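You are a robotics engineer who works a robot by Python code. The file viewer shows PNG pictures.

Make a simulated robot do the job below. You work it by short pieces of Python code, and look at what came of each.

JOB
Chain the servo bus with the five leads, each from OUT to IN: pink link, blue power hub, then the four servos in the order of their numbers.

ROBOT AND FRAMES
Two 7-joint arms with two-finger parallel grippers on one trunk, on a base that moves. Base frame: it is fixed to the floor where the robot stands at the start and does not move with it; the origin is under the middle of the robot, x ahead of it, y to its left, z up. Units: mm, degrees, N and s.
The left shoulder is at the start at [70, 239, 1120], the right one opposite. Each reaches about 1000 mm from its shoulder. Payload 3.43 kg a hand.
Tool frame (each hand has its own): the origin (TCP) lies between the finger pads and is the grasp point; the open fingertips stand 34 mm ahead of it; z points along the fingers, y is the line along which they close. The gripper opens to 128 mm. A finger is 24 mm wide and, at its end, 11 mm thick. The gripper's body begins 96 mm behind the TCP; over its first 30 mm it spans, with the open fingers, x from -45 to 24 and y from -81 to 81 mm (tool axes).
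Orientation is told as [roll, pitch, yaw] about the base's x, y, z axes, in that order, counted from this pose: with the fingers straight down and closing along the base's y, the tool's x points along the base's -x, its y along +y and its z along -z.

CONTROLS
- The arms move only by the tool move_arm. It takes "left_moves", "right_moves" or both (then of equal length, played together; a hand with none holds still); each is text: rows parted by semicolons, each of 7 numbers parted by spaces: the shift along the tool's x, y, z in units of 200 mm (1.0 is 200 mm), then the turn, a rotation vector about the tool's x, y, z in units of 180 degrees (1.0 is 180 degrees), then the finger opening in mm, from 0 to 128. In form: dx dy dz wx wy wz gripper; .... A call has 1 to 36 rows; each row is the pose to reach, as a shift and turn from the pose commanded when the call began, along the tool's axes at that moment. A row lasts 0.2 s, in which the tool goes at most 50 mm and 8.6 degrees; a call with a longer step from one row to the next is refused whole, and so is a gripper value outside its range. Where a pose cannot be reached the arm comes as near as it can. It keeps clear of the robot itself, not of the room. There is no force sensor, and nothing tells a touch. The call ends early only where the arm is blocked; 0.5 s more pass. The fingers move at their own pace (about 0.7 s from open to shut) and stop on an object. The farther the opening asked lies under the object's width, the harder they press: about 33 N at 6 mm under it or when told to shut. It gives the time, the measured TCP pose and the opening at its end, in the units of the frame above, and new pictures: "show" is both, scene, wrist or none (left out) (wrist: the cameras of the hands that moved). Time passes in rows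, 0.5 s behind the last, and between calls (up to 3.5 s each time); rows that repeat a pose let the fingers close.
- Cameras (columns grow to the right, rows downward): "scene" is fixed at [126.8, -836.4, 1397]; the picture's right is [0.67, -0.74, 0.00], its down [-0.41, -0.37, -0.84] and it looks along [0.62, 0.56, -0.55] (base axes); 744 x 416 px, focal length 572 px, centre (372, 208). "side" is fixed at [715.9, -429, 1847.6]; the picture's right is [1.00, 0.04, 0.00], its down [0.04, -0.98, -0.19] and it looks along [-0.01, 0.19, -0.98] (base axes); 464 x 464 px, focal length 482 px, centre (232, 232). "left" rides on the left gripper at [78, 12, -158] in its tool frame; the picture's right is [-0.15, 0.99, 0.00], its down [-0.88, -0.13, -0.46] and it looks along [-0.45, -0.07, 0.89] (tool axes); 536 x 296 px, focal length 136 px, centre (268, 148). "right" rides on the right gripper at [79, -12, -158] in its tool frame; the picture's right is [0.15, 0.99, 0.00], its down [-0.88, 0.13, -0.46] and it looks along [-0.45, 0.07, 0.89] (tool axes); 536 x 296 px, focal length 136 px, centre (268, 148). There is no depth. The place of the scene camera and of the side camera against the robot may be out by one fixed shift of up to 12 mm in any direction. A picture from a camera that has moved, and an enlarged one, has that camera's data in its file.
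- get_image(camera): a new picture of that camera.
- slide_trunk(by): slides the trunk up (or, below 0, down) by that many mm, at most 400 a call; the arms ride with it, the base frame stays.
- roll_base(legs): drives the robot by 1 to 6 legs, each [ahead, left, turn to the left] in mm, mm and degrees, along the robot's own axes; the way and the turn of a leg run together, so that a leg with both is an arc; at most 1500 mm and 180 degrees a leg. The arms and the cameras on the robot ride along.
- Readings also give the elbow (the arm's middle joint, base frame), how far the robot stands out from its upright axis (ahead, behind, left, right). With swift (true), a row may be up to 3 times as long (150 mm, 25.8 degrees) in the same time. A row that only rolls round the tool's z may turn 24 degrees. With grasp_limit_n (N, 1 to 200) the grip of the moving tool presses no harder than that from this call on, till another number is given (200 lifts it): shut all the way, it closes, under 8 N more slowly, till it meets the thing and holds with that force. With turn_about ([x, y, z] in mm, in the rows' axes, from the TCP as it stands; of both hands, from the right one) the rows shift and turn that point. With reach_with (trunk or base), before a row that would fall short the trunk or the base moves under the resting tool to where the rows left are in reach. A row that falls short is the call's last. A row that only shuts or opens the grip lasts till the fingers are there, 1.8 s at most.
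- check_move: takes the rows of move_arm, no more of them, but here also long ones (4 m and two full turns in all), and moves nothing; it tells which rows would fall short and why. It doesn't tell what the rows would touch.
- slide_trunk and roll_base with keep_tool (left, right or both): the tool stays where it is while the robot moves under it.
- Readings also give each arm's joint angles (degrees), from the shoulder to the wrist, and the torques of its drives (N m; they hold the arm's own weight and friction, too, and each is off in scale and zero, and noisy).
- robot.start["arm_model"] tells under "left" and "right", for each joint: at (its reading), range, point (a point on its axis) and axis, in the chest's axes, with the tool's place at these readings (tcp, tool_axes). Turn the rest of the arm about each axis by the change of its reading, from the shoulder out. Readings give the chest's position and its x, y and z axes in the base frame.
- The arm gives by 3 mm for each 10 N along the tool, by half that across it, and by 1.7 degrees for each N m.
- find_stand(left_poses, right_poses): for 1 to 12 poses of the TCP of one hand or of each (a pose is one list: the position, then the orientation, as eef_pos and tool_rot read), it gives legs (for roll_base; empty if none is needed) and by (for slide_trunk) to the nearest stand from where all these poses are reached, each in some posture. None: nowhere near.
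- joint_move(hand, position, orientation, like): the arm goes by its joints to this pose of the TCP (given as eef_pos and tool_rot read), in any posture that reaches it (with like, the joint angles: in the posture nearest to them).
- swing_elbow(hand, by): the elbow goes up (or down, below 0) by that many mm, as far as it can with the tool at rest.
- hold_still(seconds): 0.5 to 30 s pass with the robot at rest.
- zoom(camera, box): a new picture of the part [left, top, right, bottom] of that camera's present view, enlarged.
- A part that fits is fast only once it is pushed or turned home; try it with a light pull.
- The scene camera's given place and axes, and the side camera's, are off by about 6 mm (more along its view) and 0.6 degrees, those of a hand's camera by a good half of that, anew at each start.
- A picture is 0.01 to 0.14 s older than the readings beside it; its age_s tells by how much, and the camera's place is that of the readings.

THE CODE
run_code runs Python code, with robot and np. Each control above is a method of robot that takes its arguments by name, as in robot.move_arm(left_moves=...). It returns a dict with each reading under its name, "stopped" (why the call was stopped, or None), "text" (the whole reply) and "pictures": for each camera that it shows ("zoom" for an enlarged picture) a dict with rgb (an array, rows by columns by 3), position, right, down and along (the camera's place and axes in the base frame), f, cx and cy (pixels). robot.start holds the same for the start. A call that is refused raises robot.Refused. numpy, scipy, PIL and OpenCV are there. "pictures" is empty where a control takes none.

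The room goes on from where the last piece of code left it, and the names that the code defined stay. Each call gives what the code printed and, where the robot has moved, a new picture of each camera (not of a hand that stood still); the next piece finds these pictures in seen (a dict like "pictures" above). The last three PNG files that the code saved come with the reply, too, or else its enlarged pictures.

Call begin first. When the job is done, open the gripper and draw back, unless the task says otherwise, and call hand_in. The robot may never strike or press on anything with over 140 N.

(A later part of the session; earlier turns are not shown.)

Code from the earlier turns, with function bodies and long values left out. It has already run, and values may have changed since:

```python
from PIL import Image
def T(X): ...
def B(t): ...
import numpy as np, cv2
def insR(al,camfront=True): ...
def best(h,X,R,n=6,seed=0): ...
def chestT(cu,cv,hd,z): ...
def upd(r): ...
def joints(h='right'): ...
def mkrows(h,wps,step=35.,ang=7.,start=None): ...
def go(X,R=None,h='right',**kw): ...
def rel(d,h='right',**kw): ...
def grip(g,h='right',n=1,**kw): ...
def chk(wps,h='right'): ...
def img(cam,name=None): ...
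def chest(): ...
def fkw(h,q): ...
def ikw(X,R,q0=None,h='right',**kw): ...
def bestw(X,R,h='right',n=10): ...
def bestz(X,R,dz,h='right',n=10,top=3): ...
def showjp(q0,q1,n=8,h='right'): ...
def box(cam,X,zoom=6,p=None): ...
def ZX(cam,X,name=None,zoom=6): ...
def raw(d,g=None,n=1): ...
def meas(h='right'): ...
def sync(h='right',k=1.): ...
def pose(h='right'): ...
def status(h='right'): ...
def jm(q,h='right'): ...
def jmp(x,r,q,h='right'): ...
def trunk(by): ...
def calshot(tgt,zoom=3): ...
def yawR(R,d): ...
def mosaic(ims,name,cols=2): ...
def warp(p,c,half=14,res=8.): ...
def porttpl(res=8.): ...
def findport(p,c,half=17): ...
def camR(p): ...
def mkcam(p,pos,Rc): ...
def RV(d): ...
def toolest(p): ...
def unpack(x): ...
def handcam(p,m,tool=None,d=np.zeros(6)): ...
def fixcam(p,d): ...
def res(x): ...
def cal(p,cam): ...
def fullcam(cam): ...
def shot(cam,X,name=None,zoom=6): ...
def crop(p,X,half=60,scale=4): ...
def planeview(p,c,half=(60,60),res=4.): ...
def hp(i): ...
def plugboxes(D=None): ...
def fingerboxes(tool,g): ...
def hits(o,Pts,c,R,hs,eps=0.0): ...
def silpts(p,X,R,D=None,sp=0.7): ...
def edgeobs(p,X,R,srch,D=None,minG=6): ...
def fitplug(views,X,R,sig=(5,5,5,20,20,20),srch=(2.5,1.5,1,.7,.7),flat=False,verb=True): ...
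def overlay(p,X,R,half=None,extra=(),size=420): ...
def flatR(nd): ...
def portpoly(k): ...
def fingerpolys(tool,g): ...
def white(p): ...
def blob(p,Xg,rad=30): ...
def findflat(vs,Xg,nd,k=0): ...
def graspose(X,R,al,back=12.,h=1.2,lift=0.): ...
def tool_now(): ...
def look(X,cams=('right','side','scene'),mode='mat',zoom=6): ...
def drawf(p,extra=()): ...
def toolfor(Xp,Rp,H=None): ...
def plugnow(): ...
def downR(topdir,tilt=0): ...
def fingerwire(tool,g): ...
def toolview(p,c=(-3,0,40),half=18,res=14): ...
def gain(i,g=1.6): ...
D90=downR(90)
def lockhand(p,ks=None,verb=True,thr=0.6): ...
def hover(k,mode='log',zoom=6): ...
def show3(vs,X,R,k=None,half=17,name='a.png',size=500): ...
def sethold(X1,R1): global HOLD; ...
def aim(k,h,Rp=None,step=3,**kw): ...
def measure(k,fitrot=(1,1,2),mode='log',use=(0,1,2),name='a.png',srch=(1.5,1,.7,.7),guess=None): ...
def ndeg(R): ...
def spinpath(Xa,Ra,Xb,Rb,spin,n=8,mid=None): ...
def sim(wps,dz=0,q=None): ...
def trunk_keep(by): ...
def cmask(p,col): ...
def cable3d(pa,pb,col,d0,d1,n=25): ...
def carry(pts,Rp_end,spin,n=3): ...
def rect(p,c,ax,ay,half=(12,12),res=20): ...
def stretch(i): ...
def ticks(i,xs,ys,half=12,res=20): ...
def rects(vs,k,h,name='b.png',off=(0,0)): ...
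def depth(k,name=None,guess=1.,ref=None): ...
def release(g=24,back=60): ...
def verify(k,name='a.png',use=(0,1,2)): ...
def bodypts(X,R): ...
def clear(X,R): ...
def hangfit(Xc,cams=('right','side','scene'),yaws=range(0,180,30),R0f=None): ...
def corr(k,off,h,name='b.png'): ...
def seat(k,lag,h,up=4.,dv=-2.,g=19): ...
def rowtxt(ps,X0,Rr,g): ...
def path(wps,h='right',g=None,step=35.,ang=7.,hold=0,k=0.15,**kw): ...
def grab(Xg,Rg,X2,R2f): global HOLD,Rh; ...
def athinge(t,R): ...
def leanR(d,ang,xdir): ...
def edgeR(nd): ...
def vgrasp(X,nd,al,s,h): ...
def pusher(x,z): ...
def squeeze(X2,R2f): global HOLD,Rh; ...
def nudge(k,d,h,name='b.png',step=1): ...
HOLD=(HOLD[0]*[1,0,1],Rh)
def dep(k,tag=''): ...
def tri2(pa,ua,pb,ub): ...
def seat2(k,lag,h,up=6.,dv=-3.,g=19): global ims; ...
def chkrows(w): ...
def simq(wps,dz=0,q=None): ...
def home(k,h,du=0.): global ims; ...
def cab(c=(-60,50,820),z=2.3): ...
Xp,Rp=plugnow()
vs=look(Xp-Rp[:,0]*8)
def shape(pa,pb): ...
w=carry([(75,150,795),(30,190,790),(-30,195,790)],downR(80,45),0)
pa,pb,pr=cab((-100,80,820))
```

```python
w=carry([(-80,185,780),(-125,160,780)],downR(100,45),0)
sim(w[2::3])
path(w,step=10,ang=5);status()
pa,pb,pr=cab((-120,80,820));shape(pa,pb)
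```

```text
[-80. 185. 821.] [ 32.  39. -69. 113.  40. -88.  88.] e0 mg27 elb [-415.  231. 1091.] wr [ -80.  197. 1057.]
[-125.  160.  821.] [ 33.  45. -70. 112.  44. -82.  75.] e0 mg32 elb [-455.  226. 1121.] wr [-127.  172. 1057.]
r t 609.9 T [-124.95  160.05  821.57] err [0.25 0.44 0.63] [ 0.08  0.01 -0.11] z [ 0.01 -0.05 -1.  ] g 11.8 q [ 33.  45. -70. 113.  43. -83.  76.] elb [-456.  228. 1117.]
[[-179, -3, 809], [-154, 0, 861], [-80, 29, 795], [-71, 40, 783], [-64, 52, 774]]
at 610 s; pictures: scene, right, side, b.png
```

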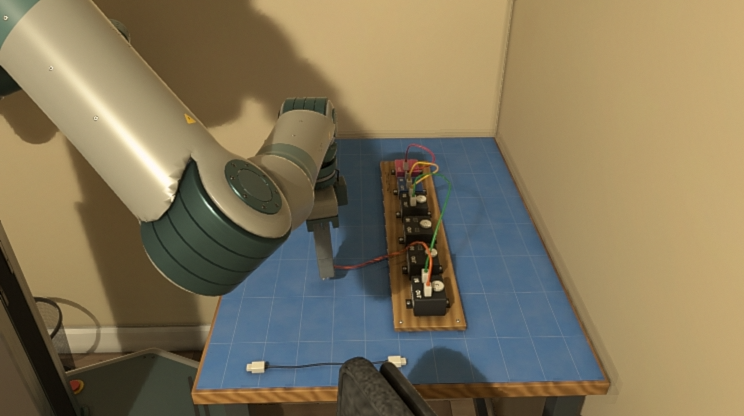

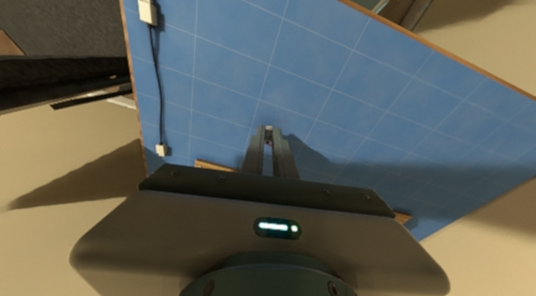

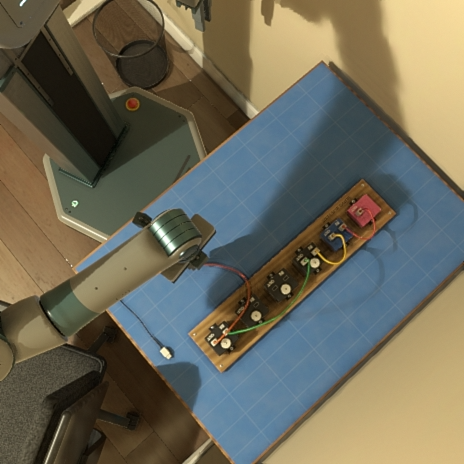

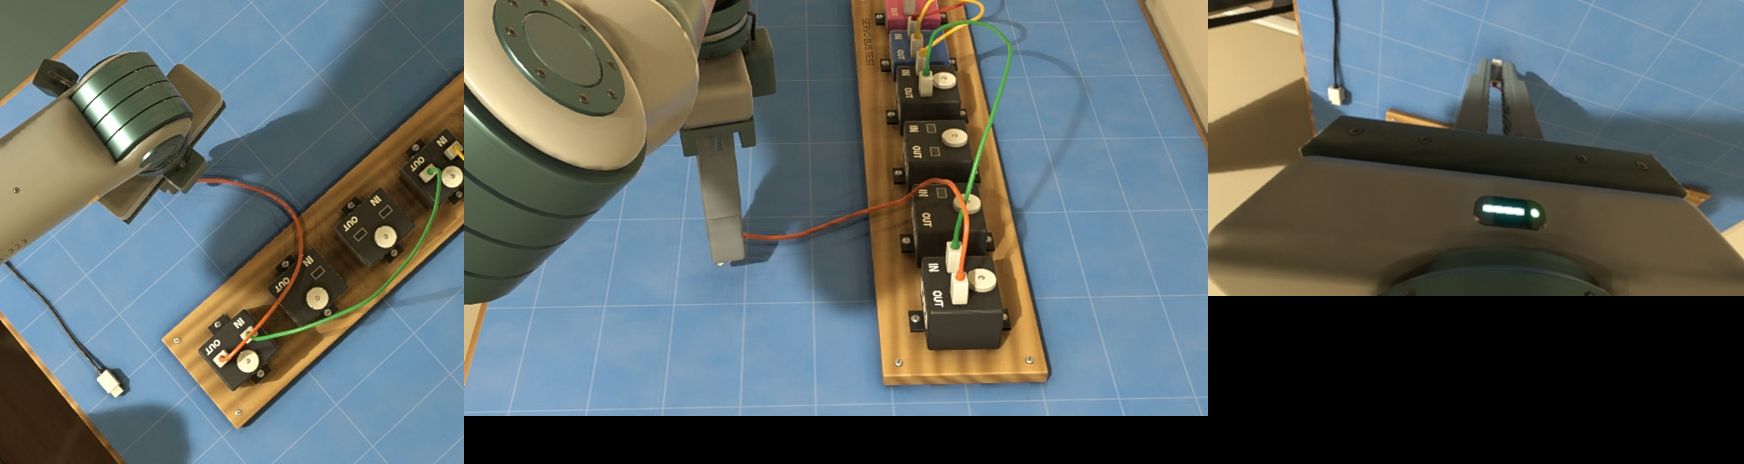

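```python
w=carry([(-125,155,830),(-120,140,880),(-110,115,915)],downR(100,40),0)
sim(w[2::3])
path(w,step=10,ang=5);status()
pa,pb,pr=cab((-110,50,850));shape(pa,pb)
```

```text
[-125.  156.  871.] [ 36.  47. -69. 119.  45. -87.  78.] e0 mg25 elb [-463.  216. 1139.] wr [-128.  175. 1107.]
[-120.  142.  921.] [ 41.  48. -68. 123.  49. -91.  79.] e0 mg21 elb [-462.  198. 1160.] wr [-125.  168. 1156.]
[-111.  119.  956.] [ 46.  48. -67. 123.  52. -93.  79.] e0 mg21 elb [-453.  180. 1178.] wr [-116.  151. 1190.]
r t 613.9 T [-110.81  118.57  956.2 ] err [-1.08  0.24 -0.6 ] [ 0.07  0.1  -0.04] z [ 0.02 -0.14 -0.99] g 11.8 q [ 43.  47. -63. 124.  51. -96.  78.] elb [-449.  184. 1165.]
[[-180, -4, 809], [-85, 33, 812], [-78, 47, 810]]
at 614 s; pictures: scene, right, side, b.png
```

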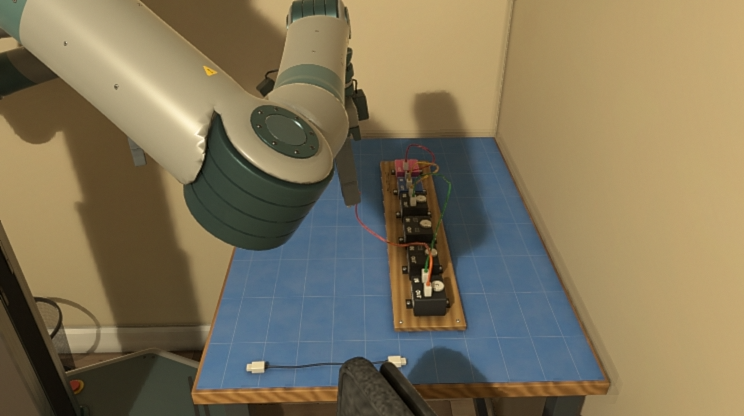

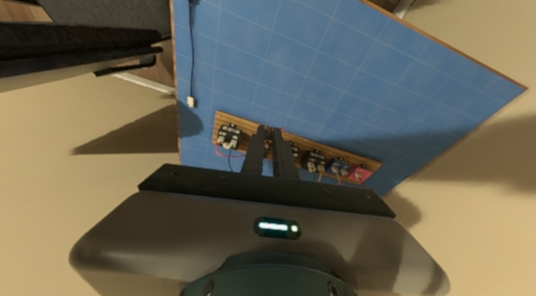

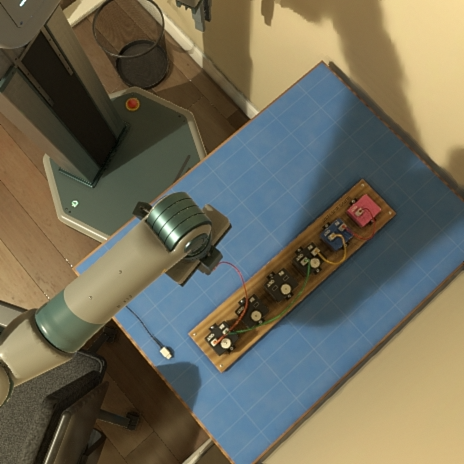

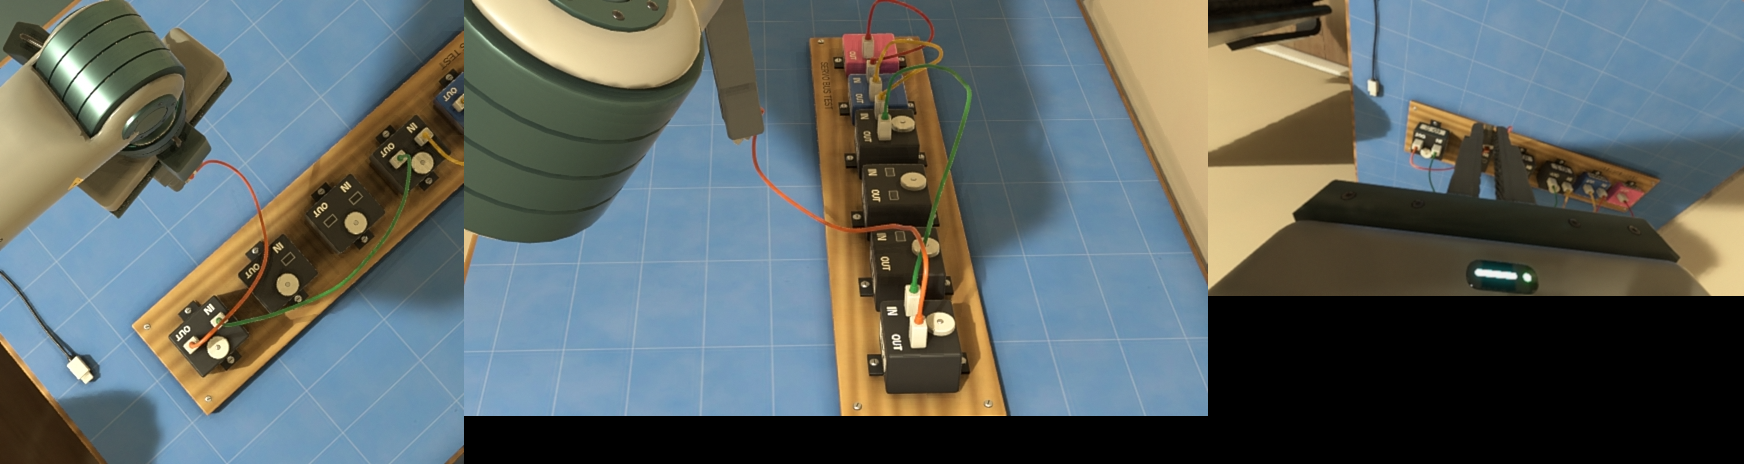

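```python
w=carry([(-115,85,945),(-100,45,950),(-80,10,945)],downR(95,35),0)
sim(w[2::3])
for X_,R_ in w[2::3]: print(clear(X_,R_))
path(w,step=10,ang=5);status()
pa,pb,pr=cab((-100,0,870));shape(pa,pb)
```

```text
[-116.   90.  986.] [ 47.  49. -63. 122.  54. -96.  78.] e0 mg19 elb [-454.  175. 1188.] wr [-121.  129. 1219.]
[-101.   51.  991.] [ 51.  47. -64. 116.  54. -94.  76.] e0 mg21 elb [-437.  161. 1196.] wr [-106.   97. 1222.]
[-81.  17. 986.] [ 53.  44. -66. 110.  52. -92.  76.] e0 mg23 elb [-413.  149. 1197.] wr [ -85.   70. 1216.]
vmin 56 umax -29 zmin 1077 zmin_over_row None
vmin 20 umax -14 zmin 1080 zmin_over_row 1090.0
vmin -10 umax 5 zmin 1074 zmin_over_row 1085.0
r t 618.0 T [-80.38  17.24 985.98] err [1.36 0.55 0.82] [-0.08 -0.09 -0.17] z [ 0.02 -0.22 -0.97] g 11.8 q [ 50.  42. -61. 110.  50. -95.  74.] elb [-413.  153. 1176.]
Traceback (most recent call last):
  File "code174", line 5, in <module>
    pa,pb,pr=cab((-100,0,870));shape(pa,pb)
                               ~~~~~^^^^^^^
  File "code171", line 2, in shape
    C3=cable3d(pa,pb,'org',930,1110);c=T(C3);print(c[np.argsort(c[:,0])].round().astype(int).tolist())
                                       ~^^^^
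  File "code5", line 5, in T
    def T(X): return (np.asarray(X,float)-O)@RT
                      ~~~~~~~~~~~~~~~~~~~^~
ValueError: operands could not be broadcast together with shapes (0,) (3,)
at 618 s; pictures: scene, right, side, b.png
```

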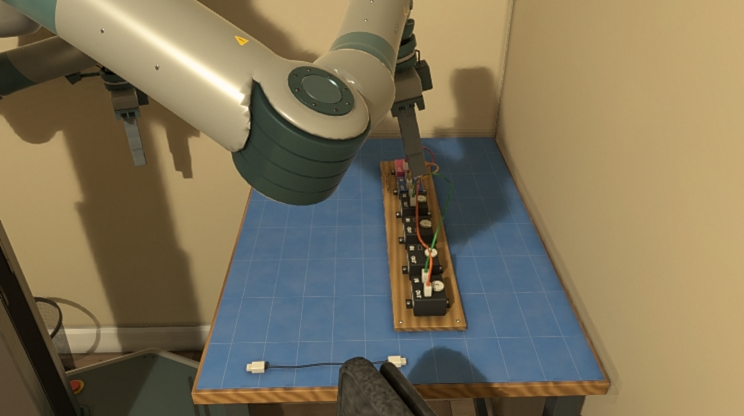

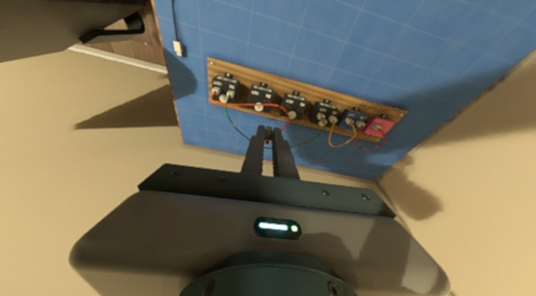

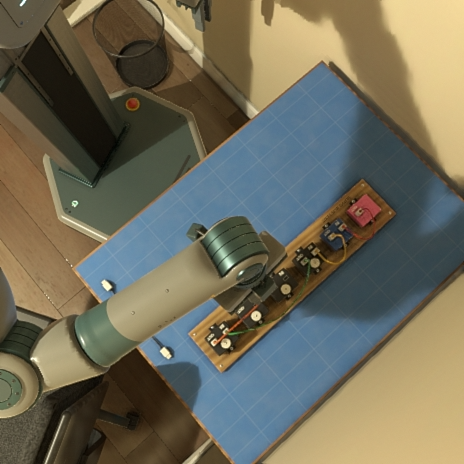

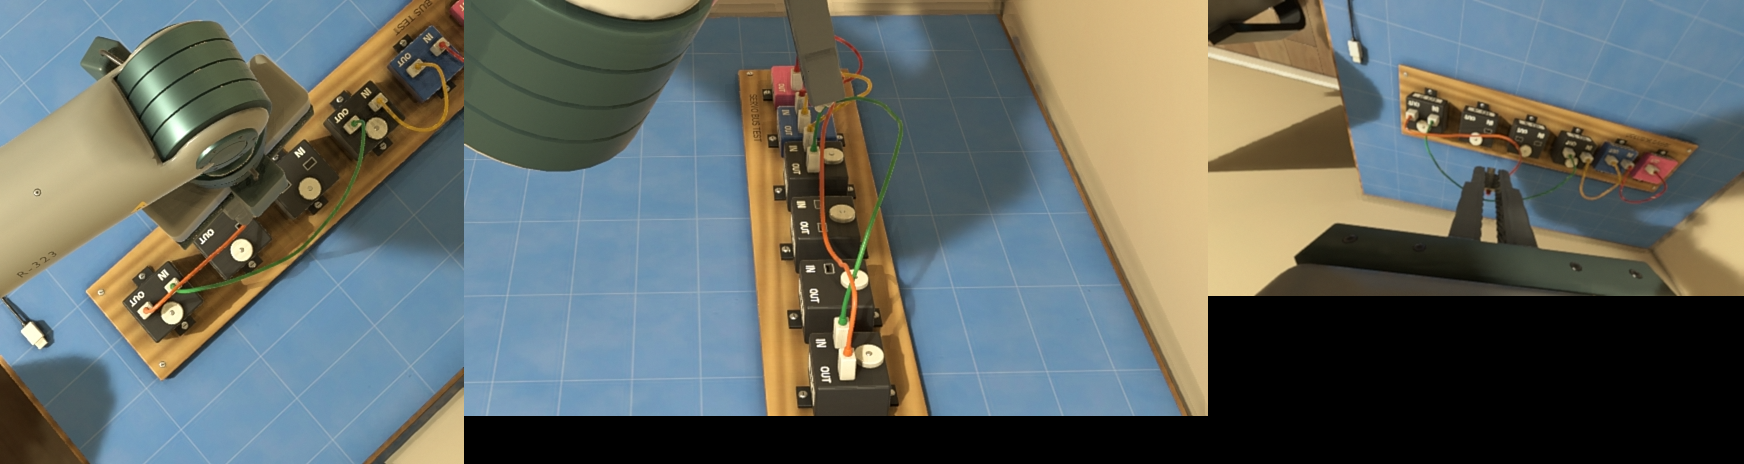

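```python
def shape(pa,pb,d0=930,d1=1110):
    C3=cable3d(pa,pb,'org',d0,d1)
    if len(C3): c=T(C3);print(c[np.argsort(c[:,0])].round().astype(int).tolist())
w=carry([(-80,-12,942),(-75,-10,920),(-72,0,900)],downR(92,25),0)
for X_,R_ in w[2::3]: print(clear(X_,R_))
path(w,step=8,ang=5);status()
pa,pb,pr=cab((-100,0,860));shape(pa,pb)
```

```text
vmin -23 umax 5 zmin 1068 zmin_over_row 1068.0
vmin -12 umax 10 zmin 1042 zmin_over_row 1058.0
vmin 7 umax 13 zmin 1018 zmin_over_row 1037.0
r t 621.0 T [-72.64  14.4  938.84] err [-0.81  1.42 -0.74] [ 0.    0.   -0.11] z [ 0.01 -0.39 -0.92] g 11.8 q [ 45.  41. -66. 111.  34. -90.  81.] elb [-407.  172. 1153.]
[[-179, -4, 805], [-64, -9, 832], [-19, -13, 850]]
at 621 s; pictures: scene, right, side, b.png
```

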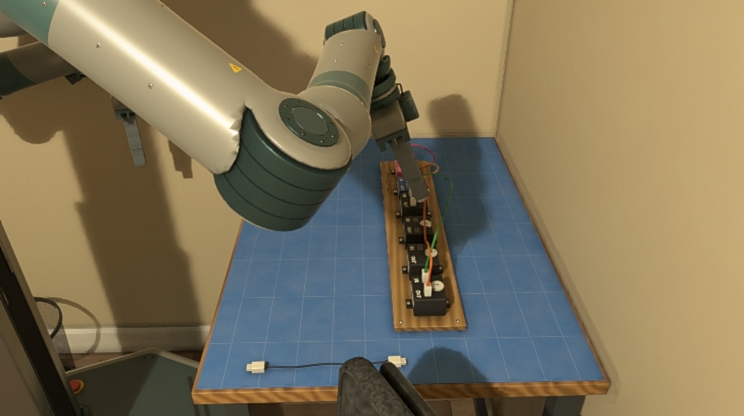

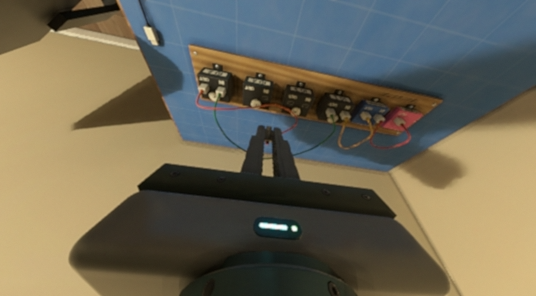

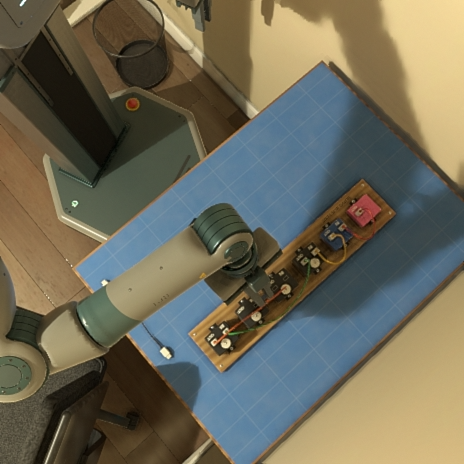

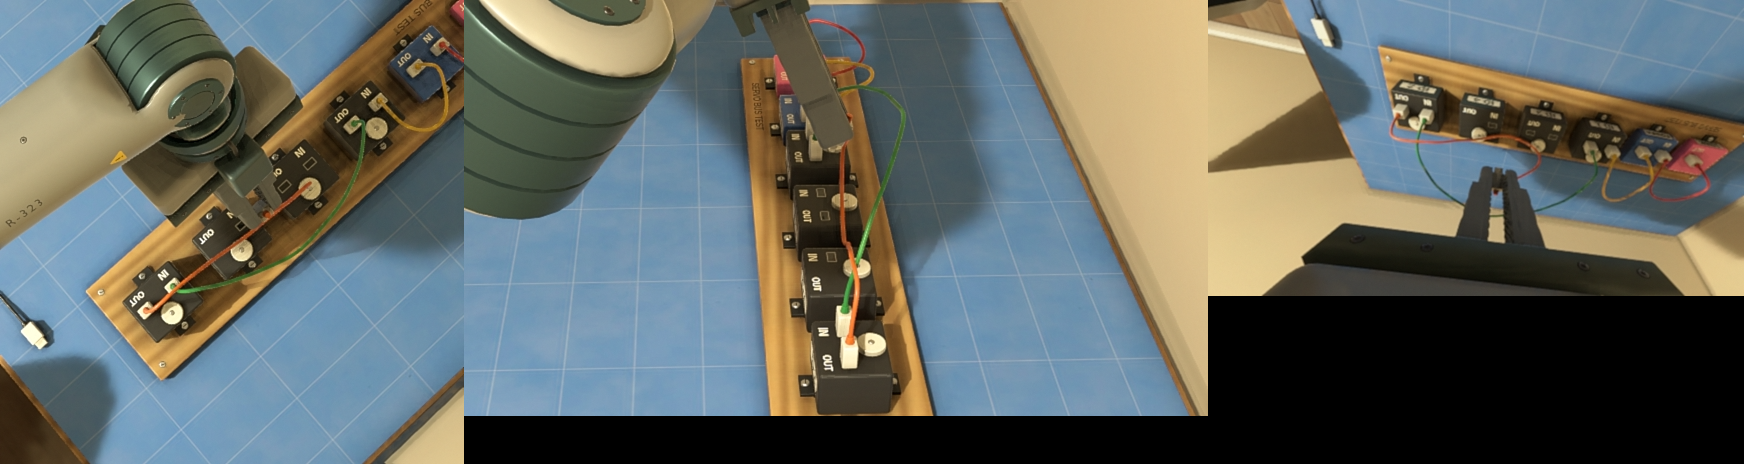

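```python
w=carry([(-72,20,870),(-68,42,842),(-60,52,825)],downR(100,20),0)
for X_,R_ in w[2::3]: print(clear(X_,R_))
path(w,step=8,ang=5);status()
pa,pb,pr=cab((-90,0,850));shape(pa,pb)
```

```text
vmin 30 umax 11 zmin 986 zmin_over_row 1016.0
vmin 55 umax 12 zmin 955 zmin_over_row None
vmin 68 umax 18 zmin 936 zmin_over_row None
r t 624.4 T [-63.23  69.29 862.5 ] err [-1.07  0.31 -0.5 ] [0.07 0.09 0.11] z [ 0.08 -0.46 -0.88] g 11.8 q [ 37.  40. -72. 113.  19. -82.  82.] elb [-417.  209. 1110.]
[[-181, -2, 810], [-111, -2, 861], [-38, -13, 809], [-25, -8, 808], [-13, -1, 807], [-4, 24, 807]]
at 624 s; pictures: scene, right, side, b.png
```

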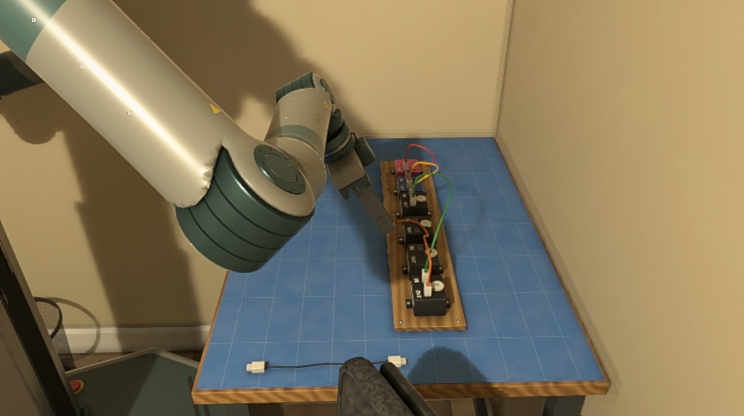

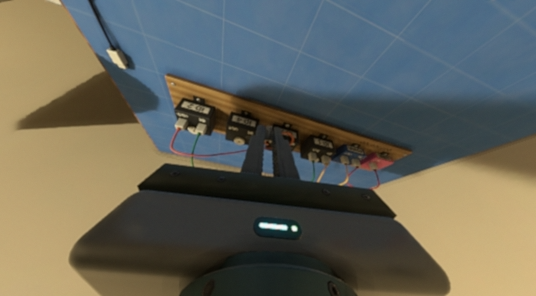

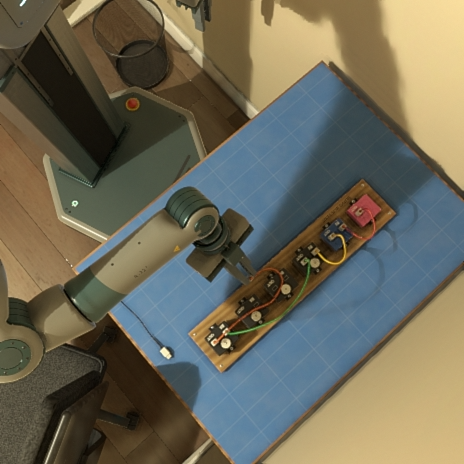

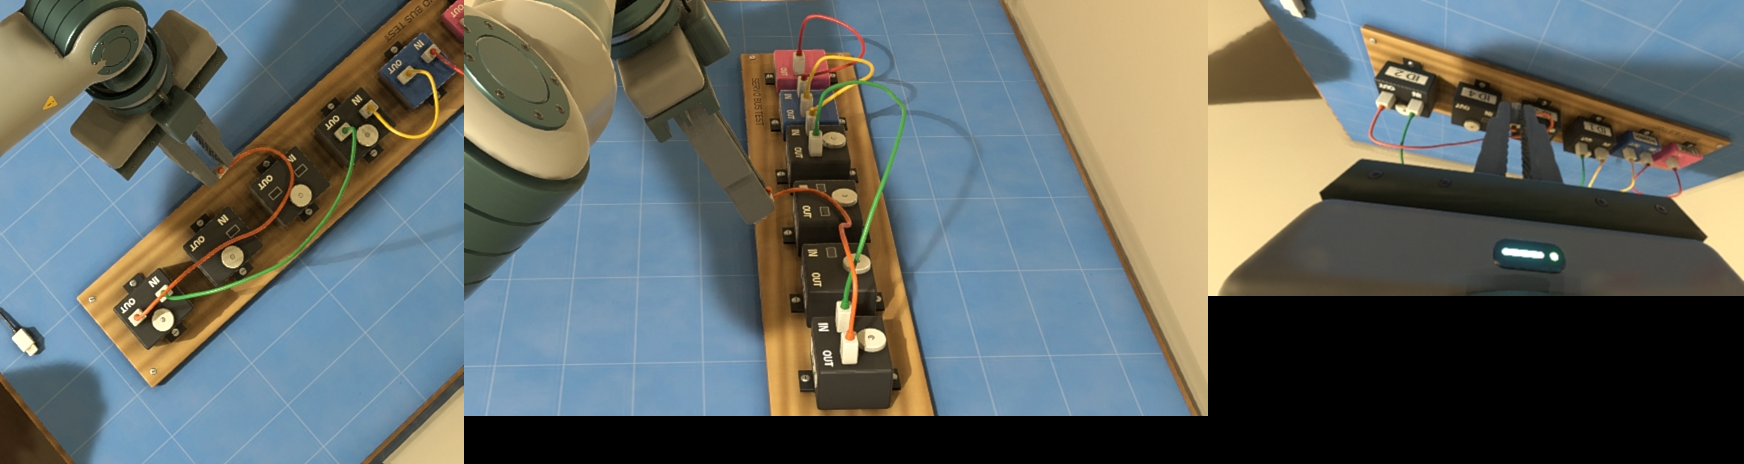

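```python
w=carry([(-25,62,825),(10,55,826),(15,30,828)],downR(88,15),0)
for X_,R_ in w[2::3]: print(clear(X_,R_))
path(w,step=8,ang=5);status()
pa,pb,pr=cab((-80,0,850));shape(pa,pb)
```

```text
vmin 84 umax 56 zmin 933 zmin_over_row None
vmin 83 umax 95 zmin 932 zmin_over_row None
vmin 62 umax 106 zmin 931 zmin_over_row None
r t 628.5 T [ 15.85  50.59 864.  ] err [ 0.71 -0.56  0.5 ] [0.   0.   0.06] z [-0.02 -0.54 -0.84] g 11.8 q [ 39.  26. -72. 102.  12. -92.  91.] elb [-318.  207. 1081.]
[[-158, 5, 864], [-134, 11, 861], [-97, 15, 894], [-69, 10, 875], [-55, 7, 864], [-33, 0, 845], [-19, -5, 831], [10, -11, 751], [22, -10, 780], [32, -5, 805]]
at 629 s; pictures: scene, right, side, b.png
```

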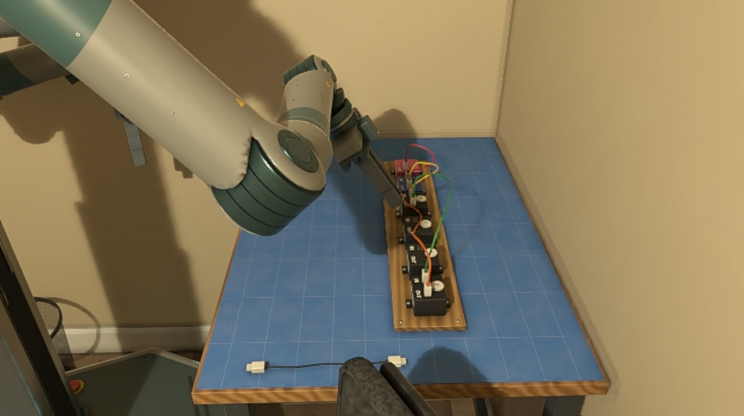

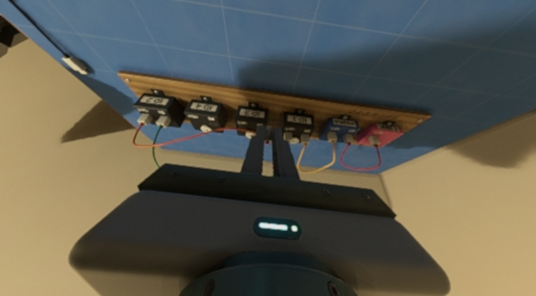

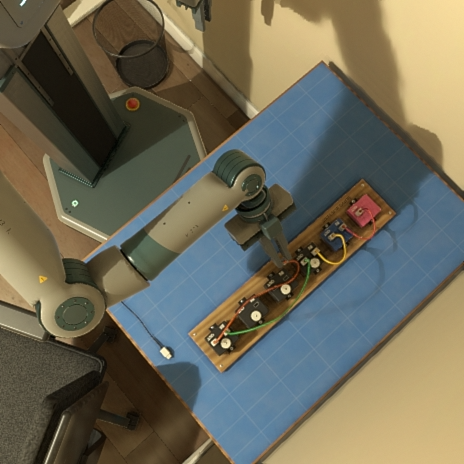

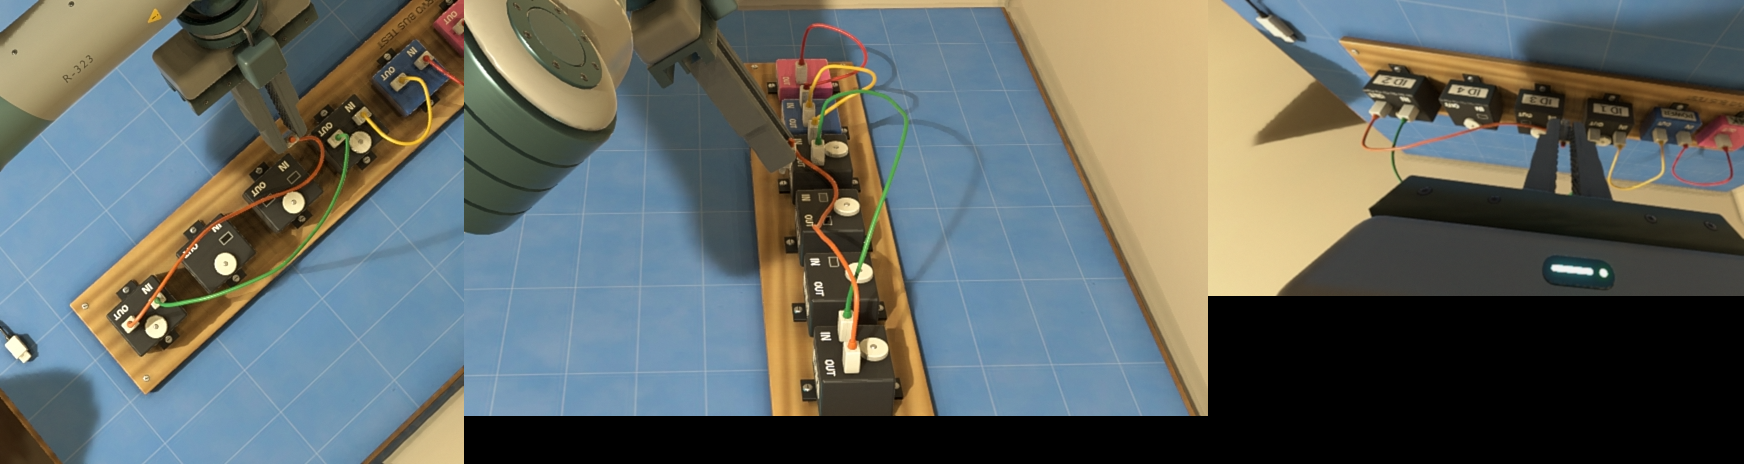

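```python
rel([5,0,14],step=5);pa,pb,pr=cab((-50,0,830),3.2);im1=np.array(Image.open('b.png'))
rel([5,-3,14],step=5);pa,pb,pr=cab((-50,0,830),3.2);im2=np.array(Image.open('b.png'));shape(pa,pb)
mosaic([im1,im2],'b.png',1);status()
```

```text
[[-181, -3, 811], [-169, 0, 870], [-160, 0, 869], [-151, 1, 869], [-141, 2, 867], [-132, 3, 865], [-123, 4, 862], [-114, 4, 859], [-105, 4, 856], [-21, -5, 810], [-10, -6, 807], [0, -5, 805], [9, -3, 808], [18, 0, 811], [27, 22, 878], [31, 7, 820], [37, 14, 834]]
r t 630.7 T [ 26.12  47.52 891.93] err [1.18 0.03 0.27] [0.   0.06 0.09] z [-0.02 -0.54 -0.84] g 11.8 q [ 41.  26. -70. 104.  14. -96.  90.] elb [-309.  194. 1088.]
at 631 s; pictures: scene, right, side, b.png
```

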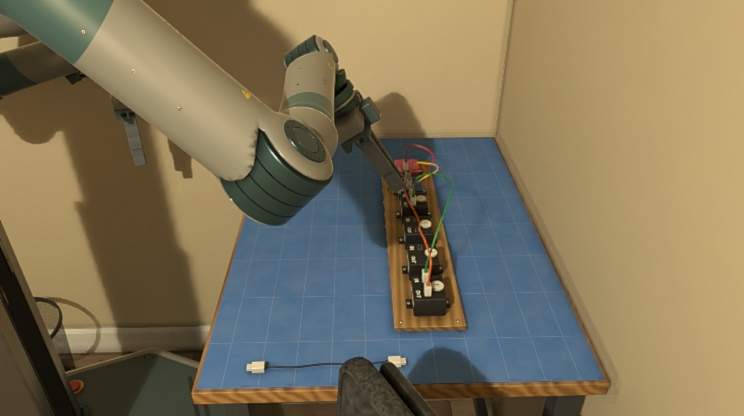

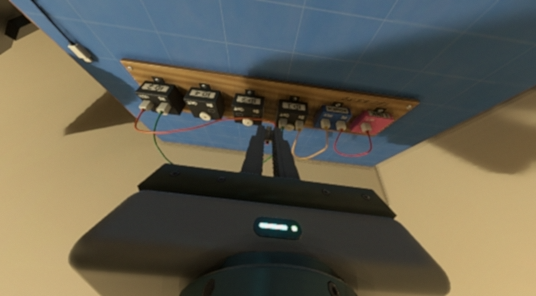

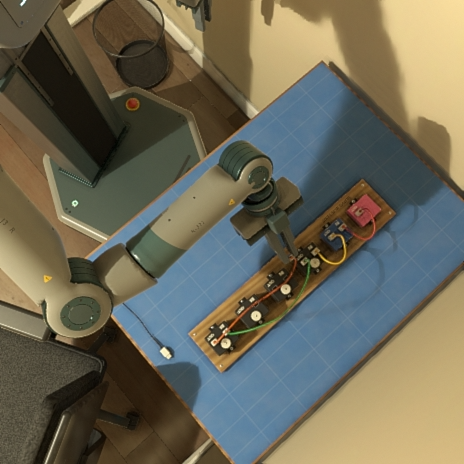

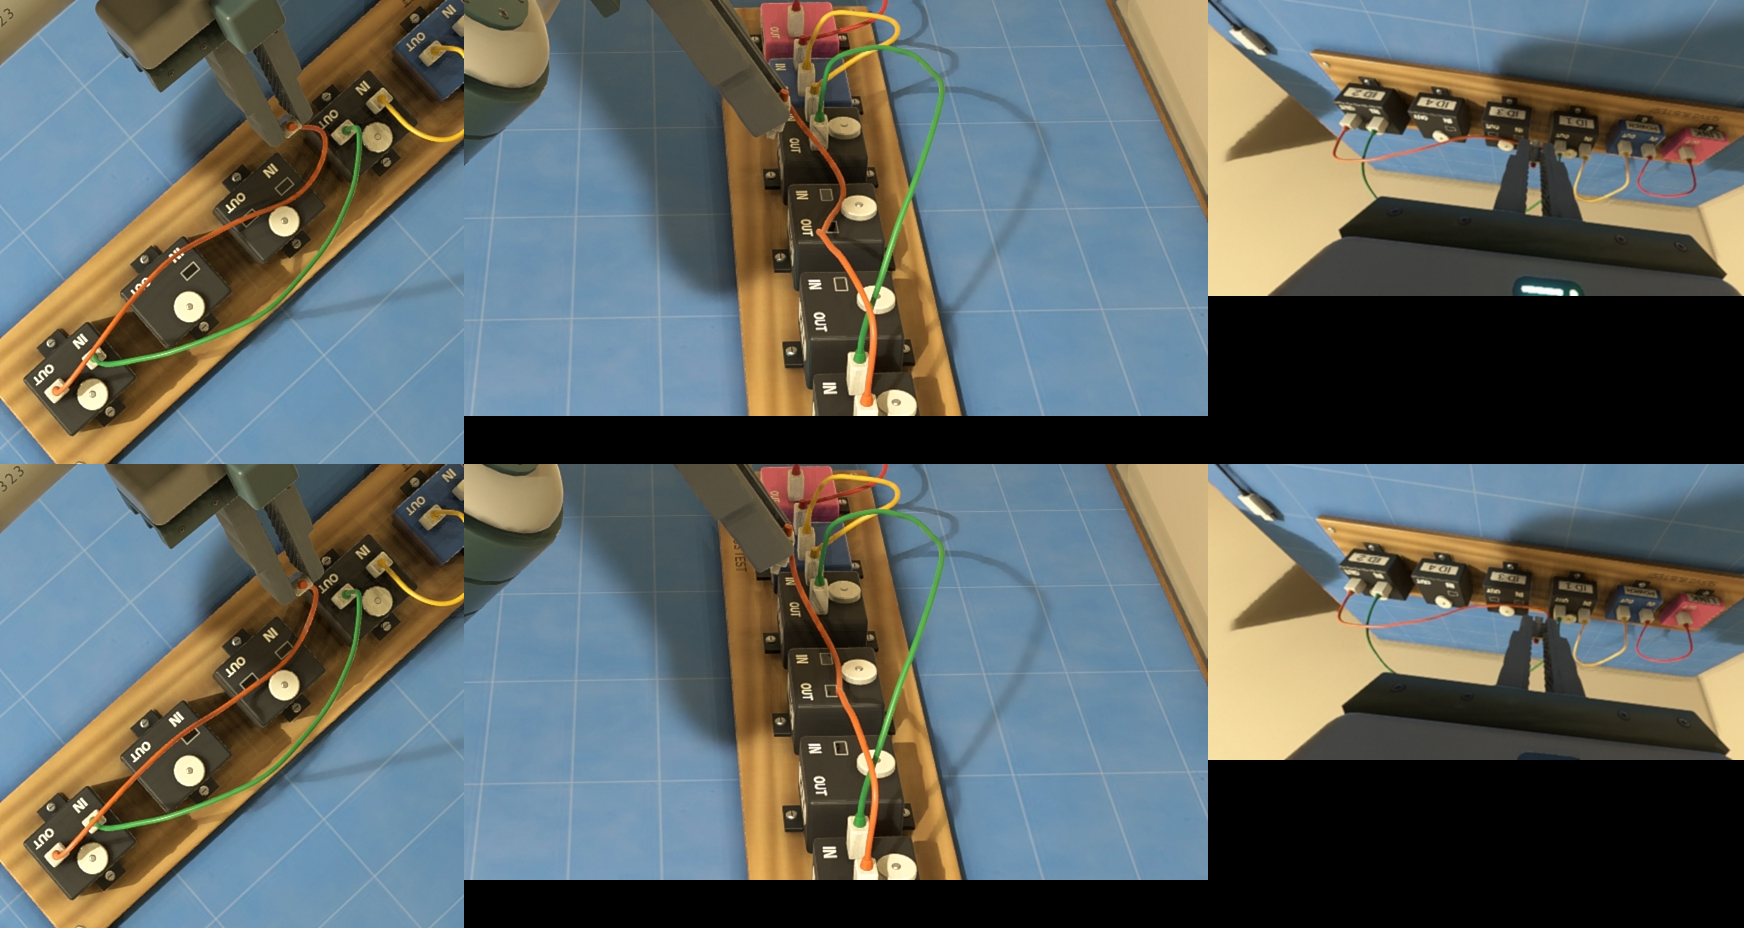

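```python
def hcarry(hp,Rend,spin=0,n=3):
    """like carry, but the points are those of the lead's swivel, 21 mm behind the plug's face"""
    X,R=pose();Xp,Rp=plugnow();th=HOLD[0]-21*HOLD[1][:,0];Re=Rend@HOLD[1].T
    N=len(hp)*n;Rs=[r for x,r in spinpath(X,R,X,Re,spin,N)]
    pp=np.array([T(X+R@th)]+list(hp),float);out=[]
    for i,Rk in enumerate(Rs):
        s=(i+1)/n;p=np.array([np.interp(s,range(len(pp)),pp[:,j]) for j in range(3)]);out.append((B(p)-Rk@th,Rk))
    return out
def tips(X,R):
    pts=[[x,y,34] for x in (-12,12) for y in (-18,18)];Xp=X+R@HOLD[0];Rp=R@HOLD[1]
    return np.vstack([T(X+np.array(pts,float)@R.T),T(Xp+7*Rp[:,0])]).round().astype(int).tolist()
w=hcarry([(50,38,872),(80,40,855),(100,38,832)],downR(35,48))
sim(w[2::3])
for X_,R_ in w[2::3]: print(clear(X_,R_),tips(X_,R_))
path(w,step=8,ang=5);status()
pa,pb,pr=cab((-50,10,830),2.6);shape(pa,pb)
```

```text
[ 55.  60. 893.] [ 39.  20. -61.  99.  22. -98. 100.] e0 mg17 elb [-273.  208. 1073.] wr [  58.  148. 1111.]
[ 88.  56. 880.] [ 39.  13. -53.  88.  28. -99. 109.] e0 mg16 elb [-225.  215. 1068.] wr [  90.  101. 1111.]
[111.  46. 859.] [ 41.   7. -46.  72.  33. -98. 118.] e0 mg17 elb [-180.  217. 1075.] wr [ 111.   46. 1095.]
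vmin 47 umax 146 zmin 963 zmin_over_row None [[33, 42, 863], [67, 31, 867], [41, 63, 855], [75, 52, 859], [57, 49, 847]]
vmin 4 umax 172 zmin 961 zmin_over_row 980.0 [[66, 51, 846], [95, 29, 850], [81, 69, 843], [110, 48, 846], [92, 53, 833]]
vmin -39 umax 200 zmin 955 zmin_over_row 955.0 [[91, 54, 825], [111, 24, 825], [110, 67, 825], [131, 38, 825], [117, 50, 813]]
r t 635.6 T [111.    45.72 859.54] err [0.1  0.17 1.06] [-0.15  0.21  0.06] z [-0. -0. -1.] g 11.8 q [ 40.   7. -45.  74.  32. -99. 117.] elb [-180.  218. 1069.]
[[-177, -2, 863], [-166, 0, 862], [-154, 1, 859], [-143, 2, 858], [-121, 5, 852], [-109, 6, 849], [25, 23, 806], [39, 27, 805], [52, 31, 805], [96, 37, 837]]
at 636 s; pictures: scene, right, side, b.png
```

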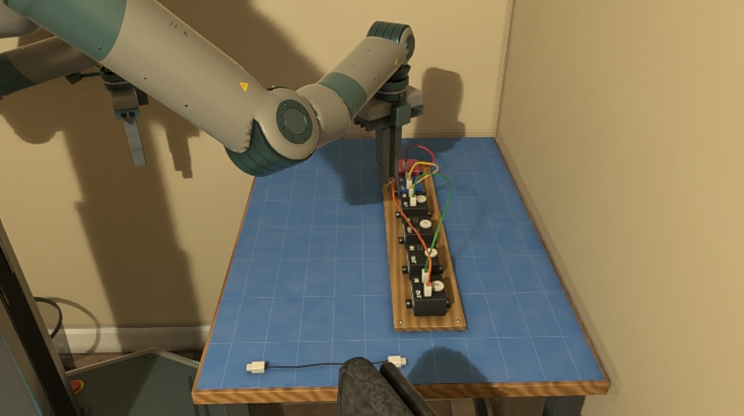

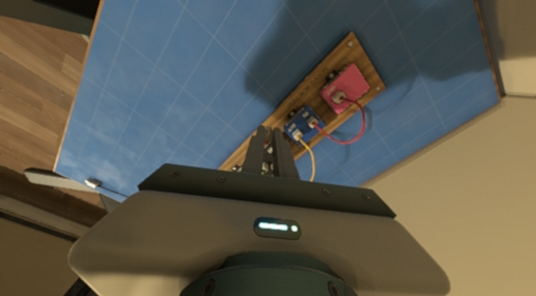

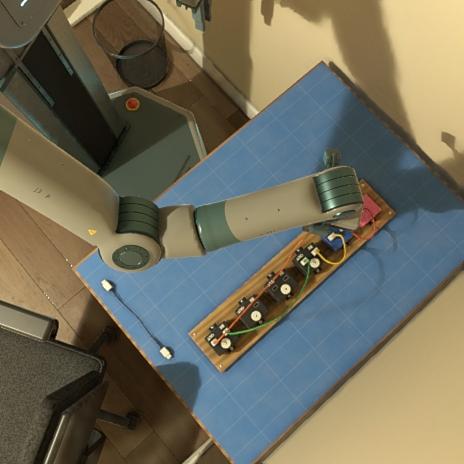

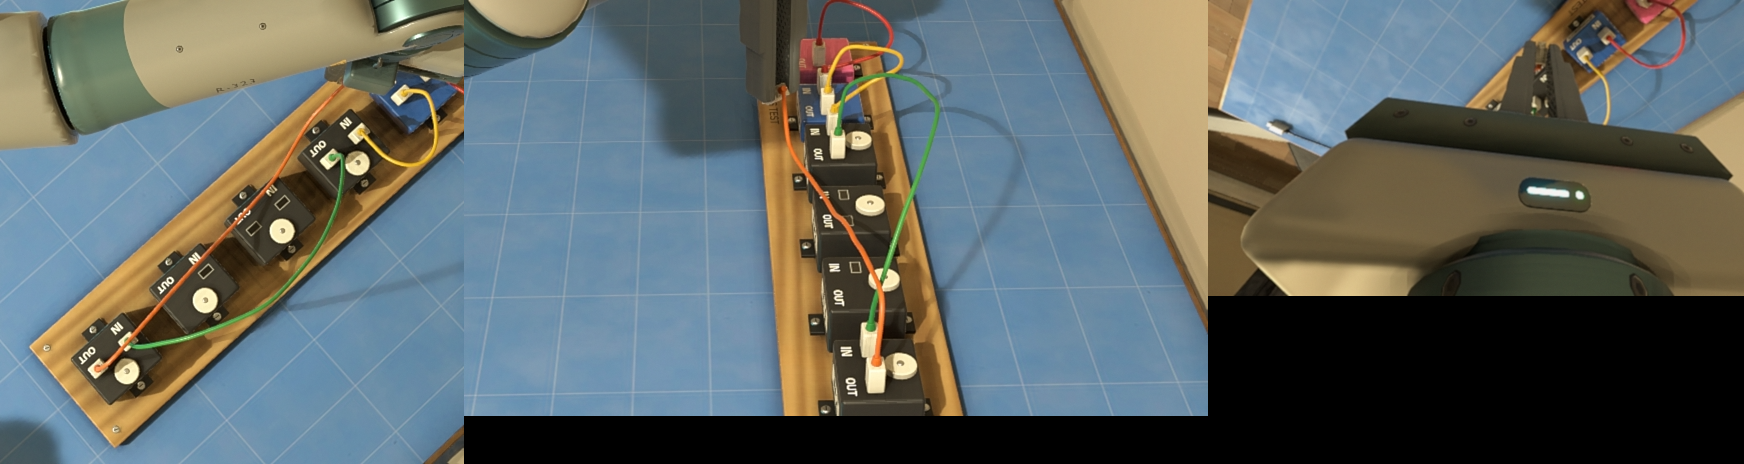

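```python
w=hcarry([(85,36,870),(45,25,915),(-15,10,955),(-72,0,950)],downR(90,20))
sim(w[2::3])
for X_,R_ in w[2::3]: print(clear(X_,R_),tips(X_,R_))
path(w,step=10,ang=5);status()
w=hcarry([(-75,0,920),(-78,-8,897)],downR(90,-18))
sim(w[2::3])
for X_,R_ in w[2::3]: print(clear(X_,R_),tips(X_,R_))
path(w,step=8,ang=5);status()
pa,pb,pr=cab((-80,-10,850),2.6);shape(pa,pb)
```

```text
[ 94.  49. 896.] [  41.   12.  -50.   85.   32. -101.  110.] e0 mg14 elb [-214.  208. 1078.] wr [  94.   78. 1130.]
[ 51.  43. 939.] [  43.   20.  -55.   98.   33. -103.  103.] e0 mg12 elb [-268.  187. 1096.] wr [  51.  100. 1168.]
[-12.  32. 976.] [  45.   31.  -59.  110.   34. -102.   94.] e0 mg13 elb [-338.  170. 1127.] wr [ -12.  117. 1196.]
[-72.  25. 968.] [ 44.  41. -64. 116.  29. -96.  84.] e0 mg19 elb [-406.  178. 1147.] wr [ -72.  135. 1176.]
vmin -13 umax 174 zmin 982 zmin_over_row 994.0 [[72, 48, 862], [99, 24, 865], [88, 66, 860], [115, 42, 862], [99, 49, 849]]
vmin 7 umax 139 zmin 1017 zmin_over_row 1040.0 [[30, 33, 906], [62, 17, 910], [41, 53, 901], [73, 37, 905], [55, 38, 892]]
vmin 18 umax 77 zmin 1050 zmin_over_row 1080.0 [[-32, 13, 947], [3, 5, 950], [-26, 35, 938], [9, 27, 941], [-10, 22, 930]]
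vmin 27 umax 14 zmin 1041 zmin_over_row 1075.0 [[-90, -2, 943], [-54, -2, 943], [-90, 19, 932], [-54, 19, 932], [-72, 10, 924]]
r t 643.4 T [-71.77  24.69 967.86] err [1.28 0.05 0.04] [-0.09 -0.07 -0.15] z [-0.   -0.47 -0.88] g 11.8 q [ 41.  39. -60. 117.  27. -98.  82.] elb [-403.  185. 1132.]
[-75.  29. 929.] [ 33.  38. -67. 117.  -2. -92.  88.] e0 mg23 elb [-412.  226. 1094.] wr [ -75.  202. 1090.]
[-78.  22. 896.] [ 25.  35. -71. 108. -31. -86.  95.] e0 mg29 elb [-408.  268. 1057.] wr [-78. 238. 992.]
vmin 67 umax 11 zmin 955 zmin_over_row None [[-93, -4, 914], [-57, -4, 914], [-93, 12, 897], [-57, 12, 897], [-75, 0, 892]]
vmin 91 umax 8 zmin 863 zmin_over_row None [[-96, -14, 893], [-60, -14, 893], [-96, -4, 871], [-60, -4, 871], [-78, -17, 870]]
r t 646.4 T [-78.02  22.45 895.88] err [-0.13  0.04  0.02] [-0.17  0.   -0.11] z [-0.   -0.91 -0.41] g 11.8 q [ 29.  36. -76. 108. -30. -88.  98.] elb [-405.  250. 1069.]
[[-186, -5, 810], [-171, -4, 798], [-159, -5, 860], [-146, -8, 776], [-134, -12, 765], [-82, -45, 787], [-78, -9, 894], [-61, -24, 876], [-52, -31, 868], [-46, -41, 857]]
at 646 s; pictures: scene, right, side, b.png
```

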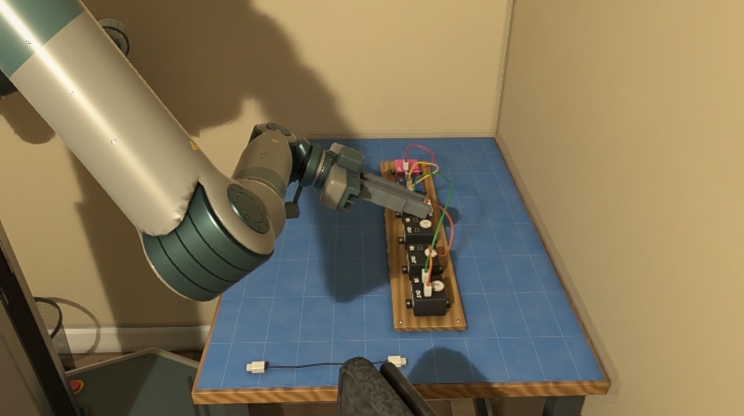

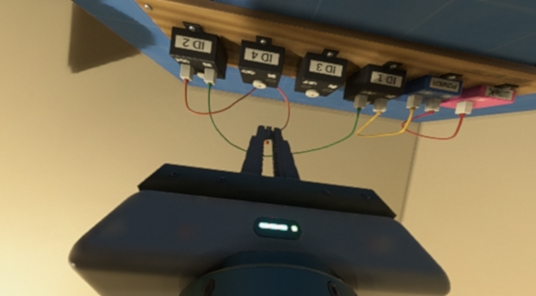

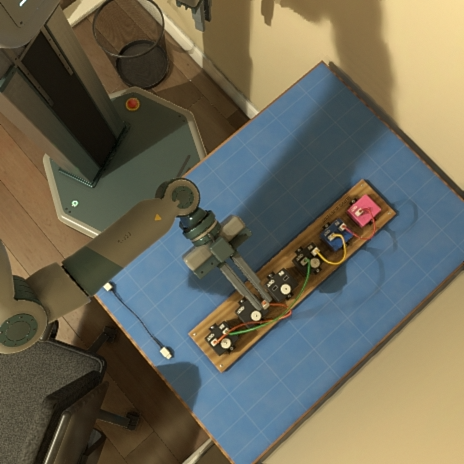

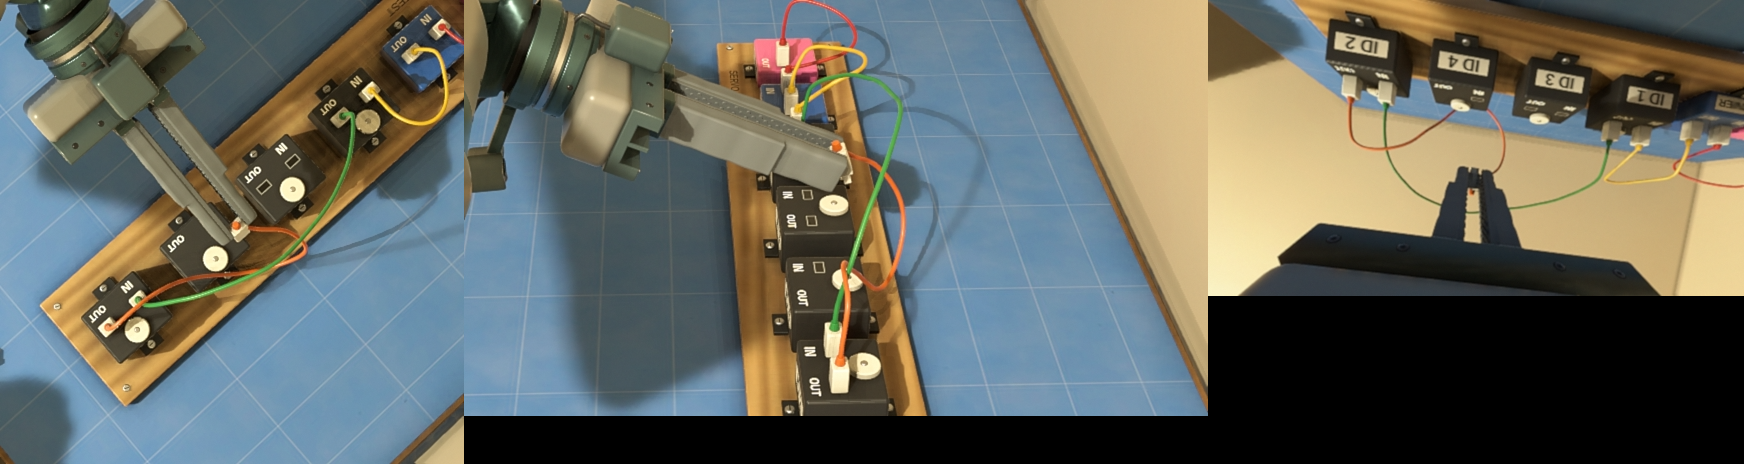

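```python
w=hcarry([(-74,-22,868),(-55,-28,851),(-25,-25,849)],downR(90,-12))
for X_,R_ in w[2::3]: print(clear(X_,R_),tips(X_,R_))
path(w,step=8,ang=5);status()
pa,pb,pr=cab((-80,-10,850),2.6);im1=np.array(Image.open('b.png'))
w=hcarry([(-5,-15,849),(0,0,849)],D90)
path(w,step=8,ang=5);status()
pa,pb,pr=cab((-80,-10,850),2.6);im2=np.array(Image.open('b.png'));shape(pa,pb)
mosaic([im1,im2],'b.png',1)
```

```text
vmin 74 umax 12 zmin 842 zmin_over_row None [[-92, -27, 864], [-56, -27, 864], [-92, -17, 842], [-56, -17, 842], [-74, -30, 841]]
vmin 65 umax 31 zmin 832 zmin_over_row None [[-73, -33, 847], [-37, -33, 847], [-73, -22, 825], [-37, -22, 825], [-55, -35, 824]]
vmin 65 umax 61 zmin 837 zmin_over_row None [[-43, -30, 844], [-7, -30, 844], [-43, -18, 824], [-7, -18, 824], [-25, -31, 822]]
r t 650.4 T [-24.97   5.32 850.96] err [ 0.18 -0.41 -0.56] [-0.09  0.04  0.07] z [ 0.   -0.87 -0.5 ] g 11.8 q [ 31.  29. -76.  97. -23. -83.  98.] elb [-353.  244. 1053.]
r t 652.1 T [  0.08  29.18 857.25] err [ 0.48 -0.64 -0.45] [-0.17 -0.17  0.17] z [ 0.   -0.74 -0.67] g 11.8 q [ 33.  27. -72. 101.  -8. -87.  92.] elb [-337.  233. 1057.]
[[-179, -3, 805], [-166, -4, 861], [-154, -5, 857], [-143, -7, 848], [-129, -10, 830], [-112, -15, 747], [-95, -22, 855], [-75, -33, 829], [-61, -38, 812], [-45, -42, 799], [-31, -45, 785], [-18, -45, 782], [1, 0, 847], [18, -21, 808]]
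at 652 s; pictures: scene, right, side, b.png
```

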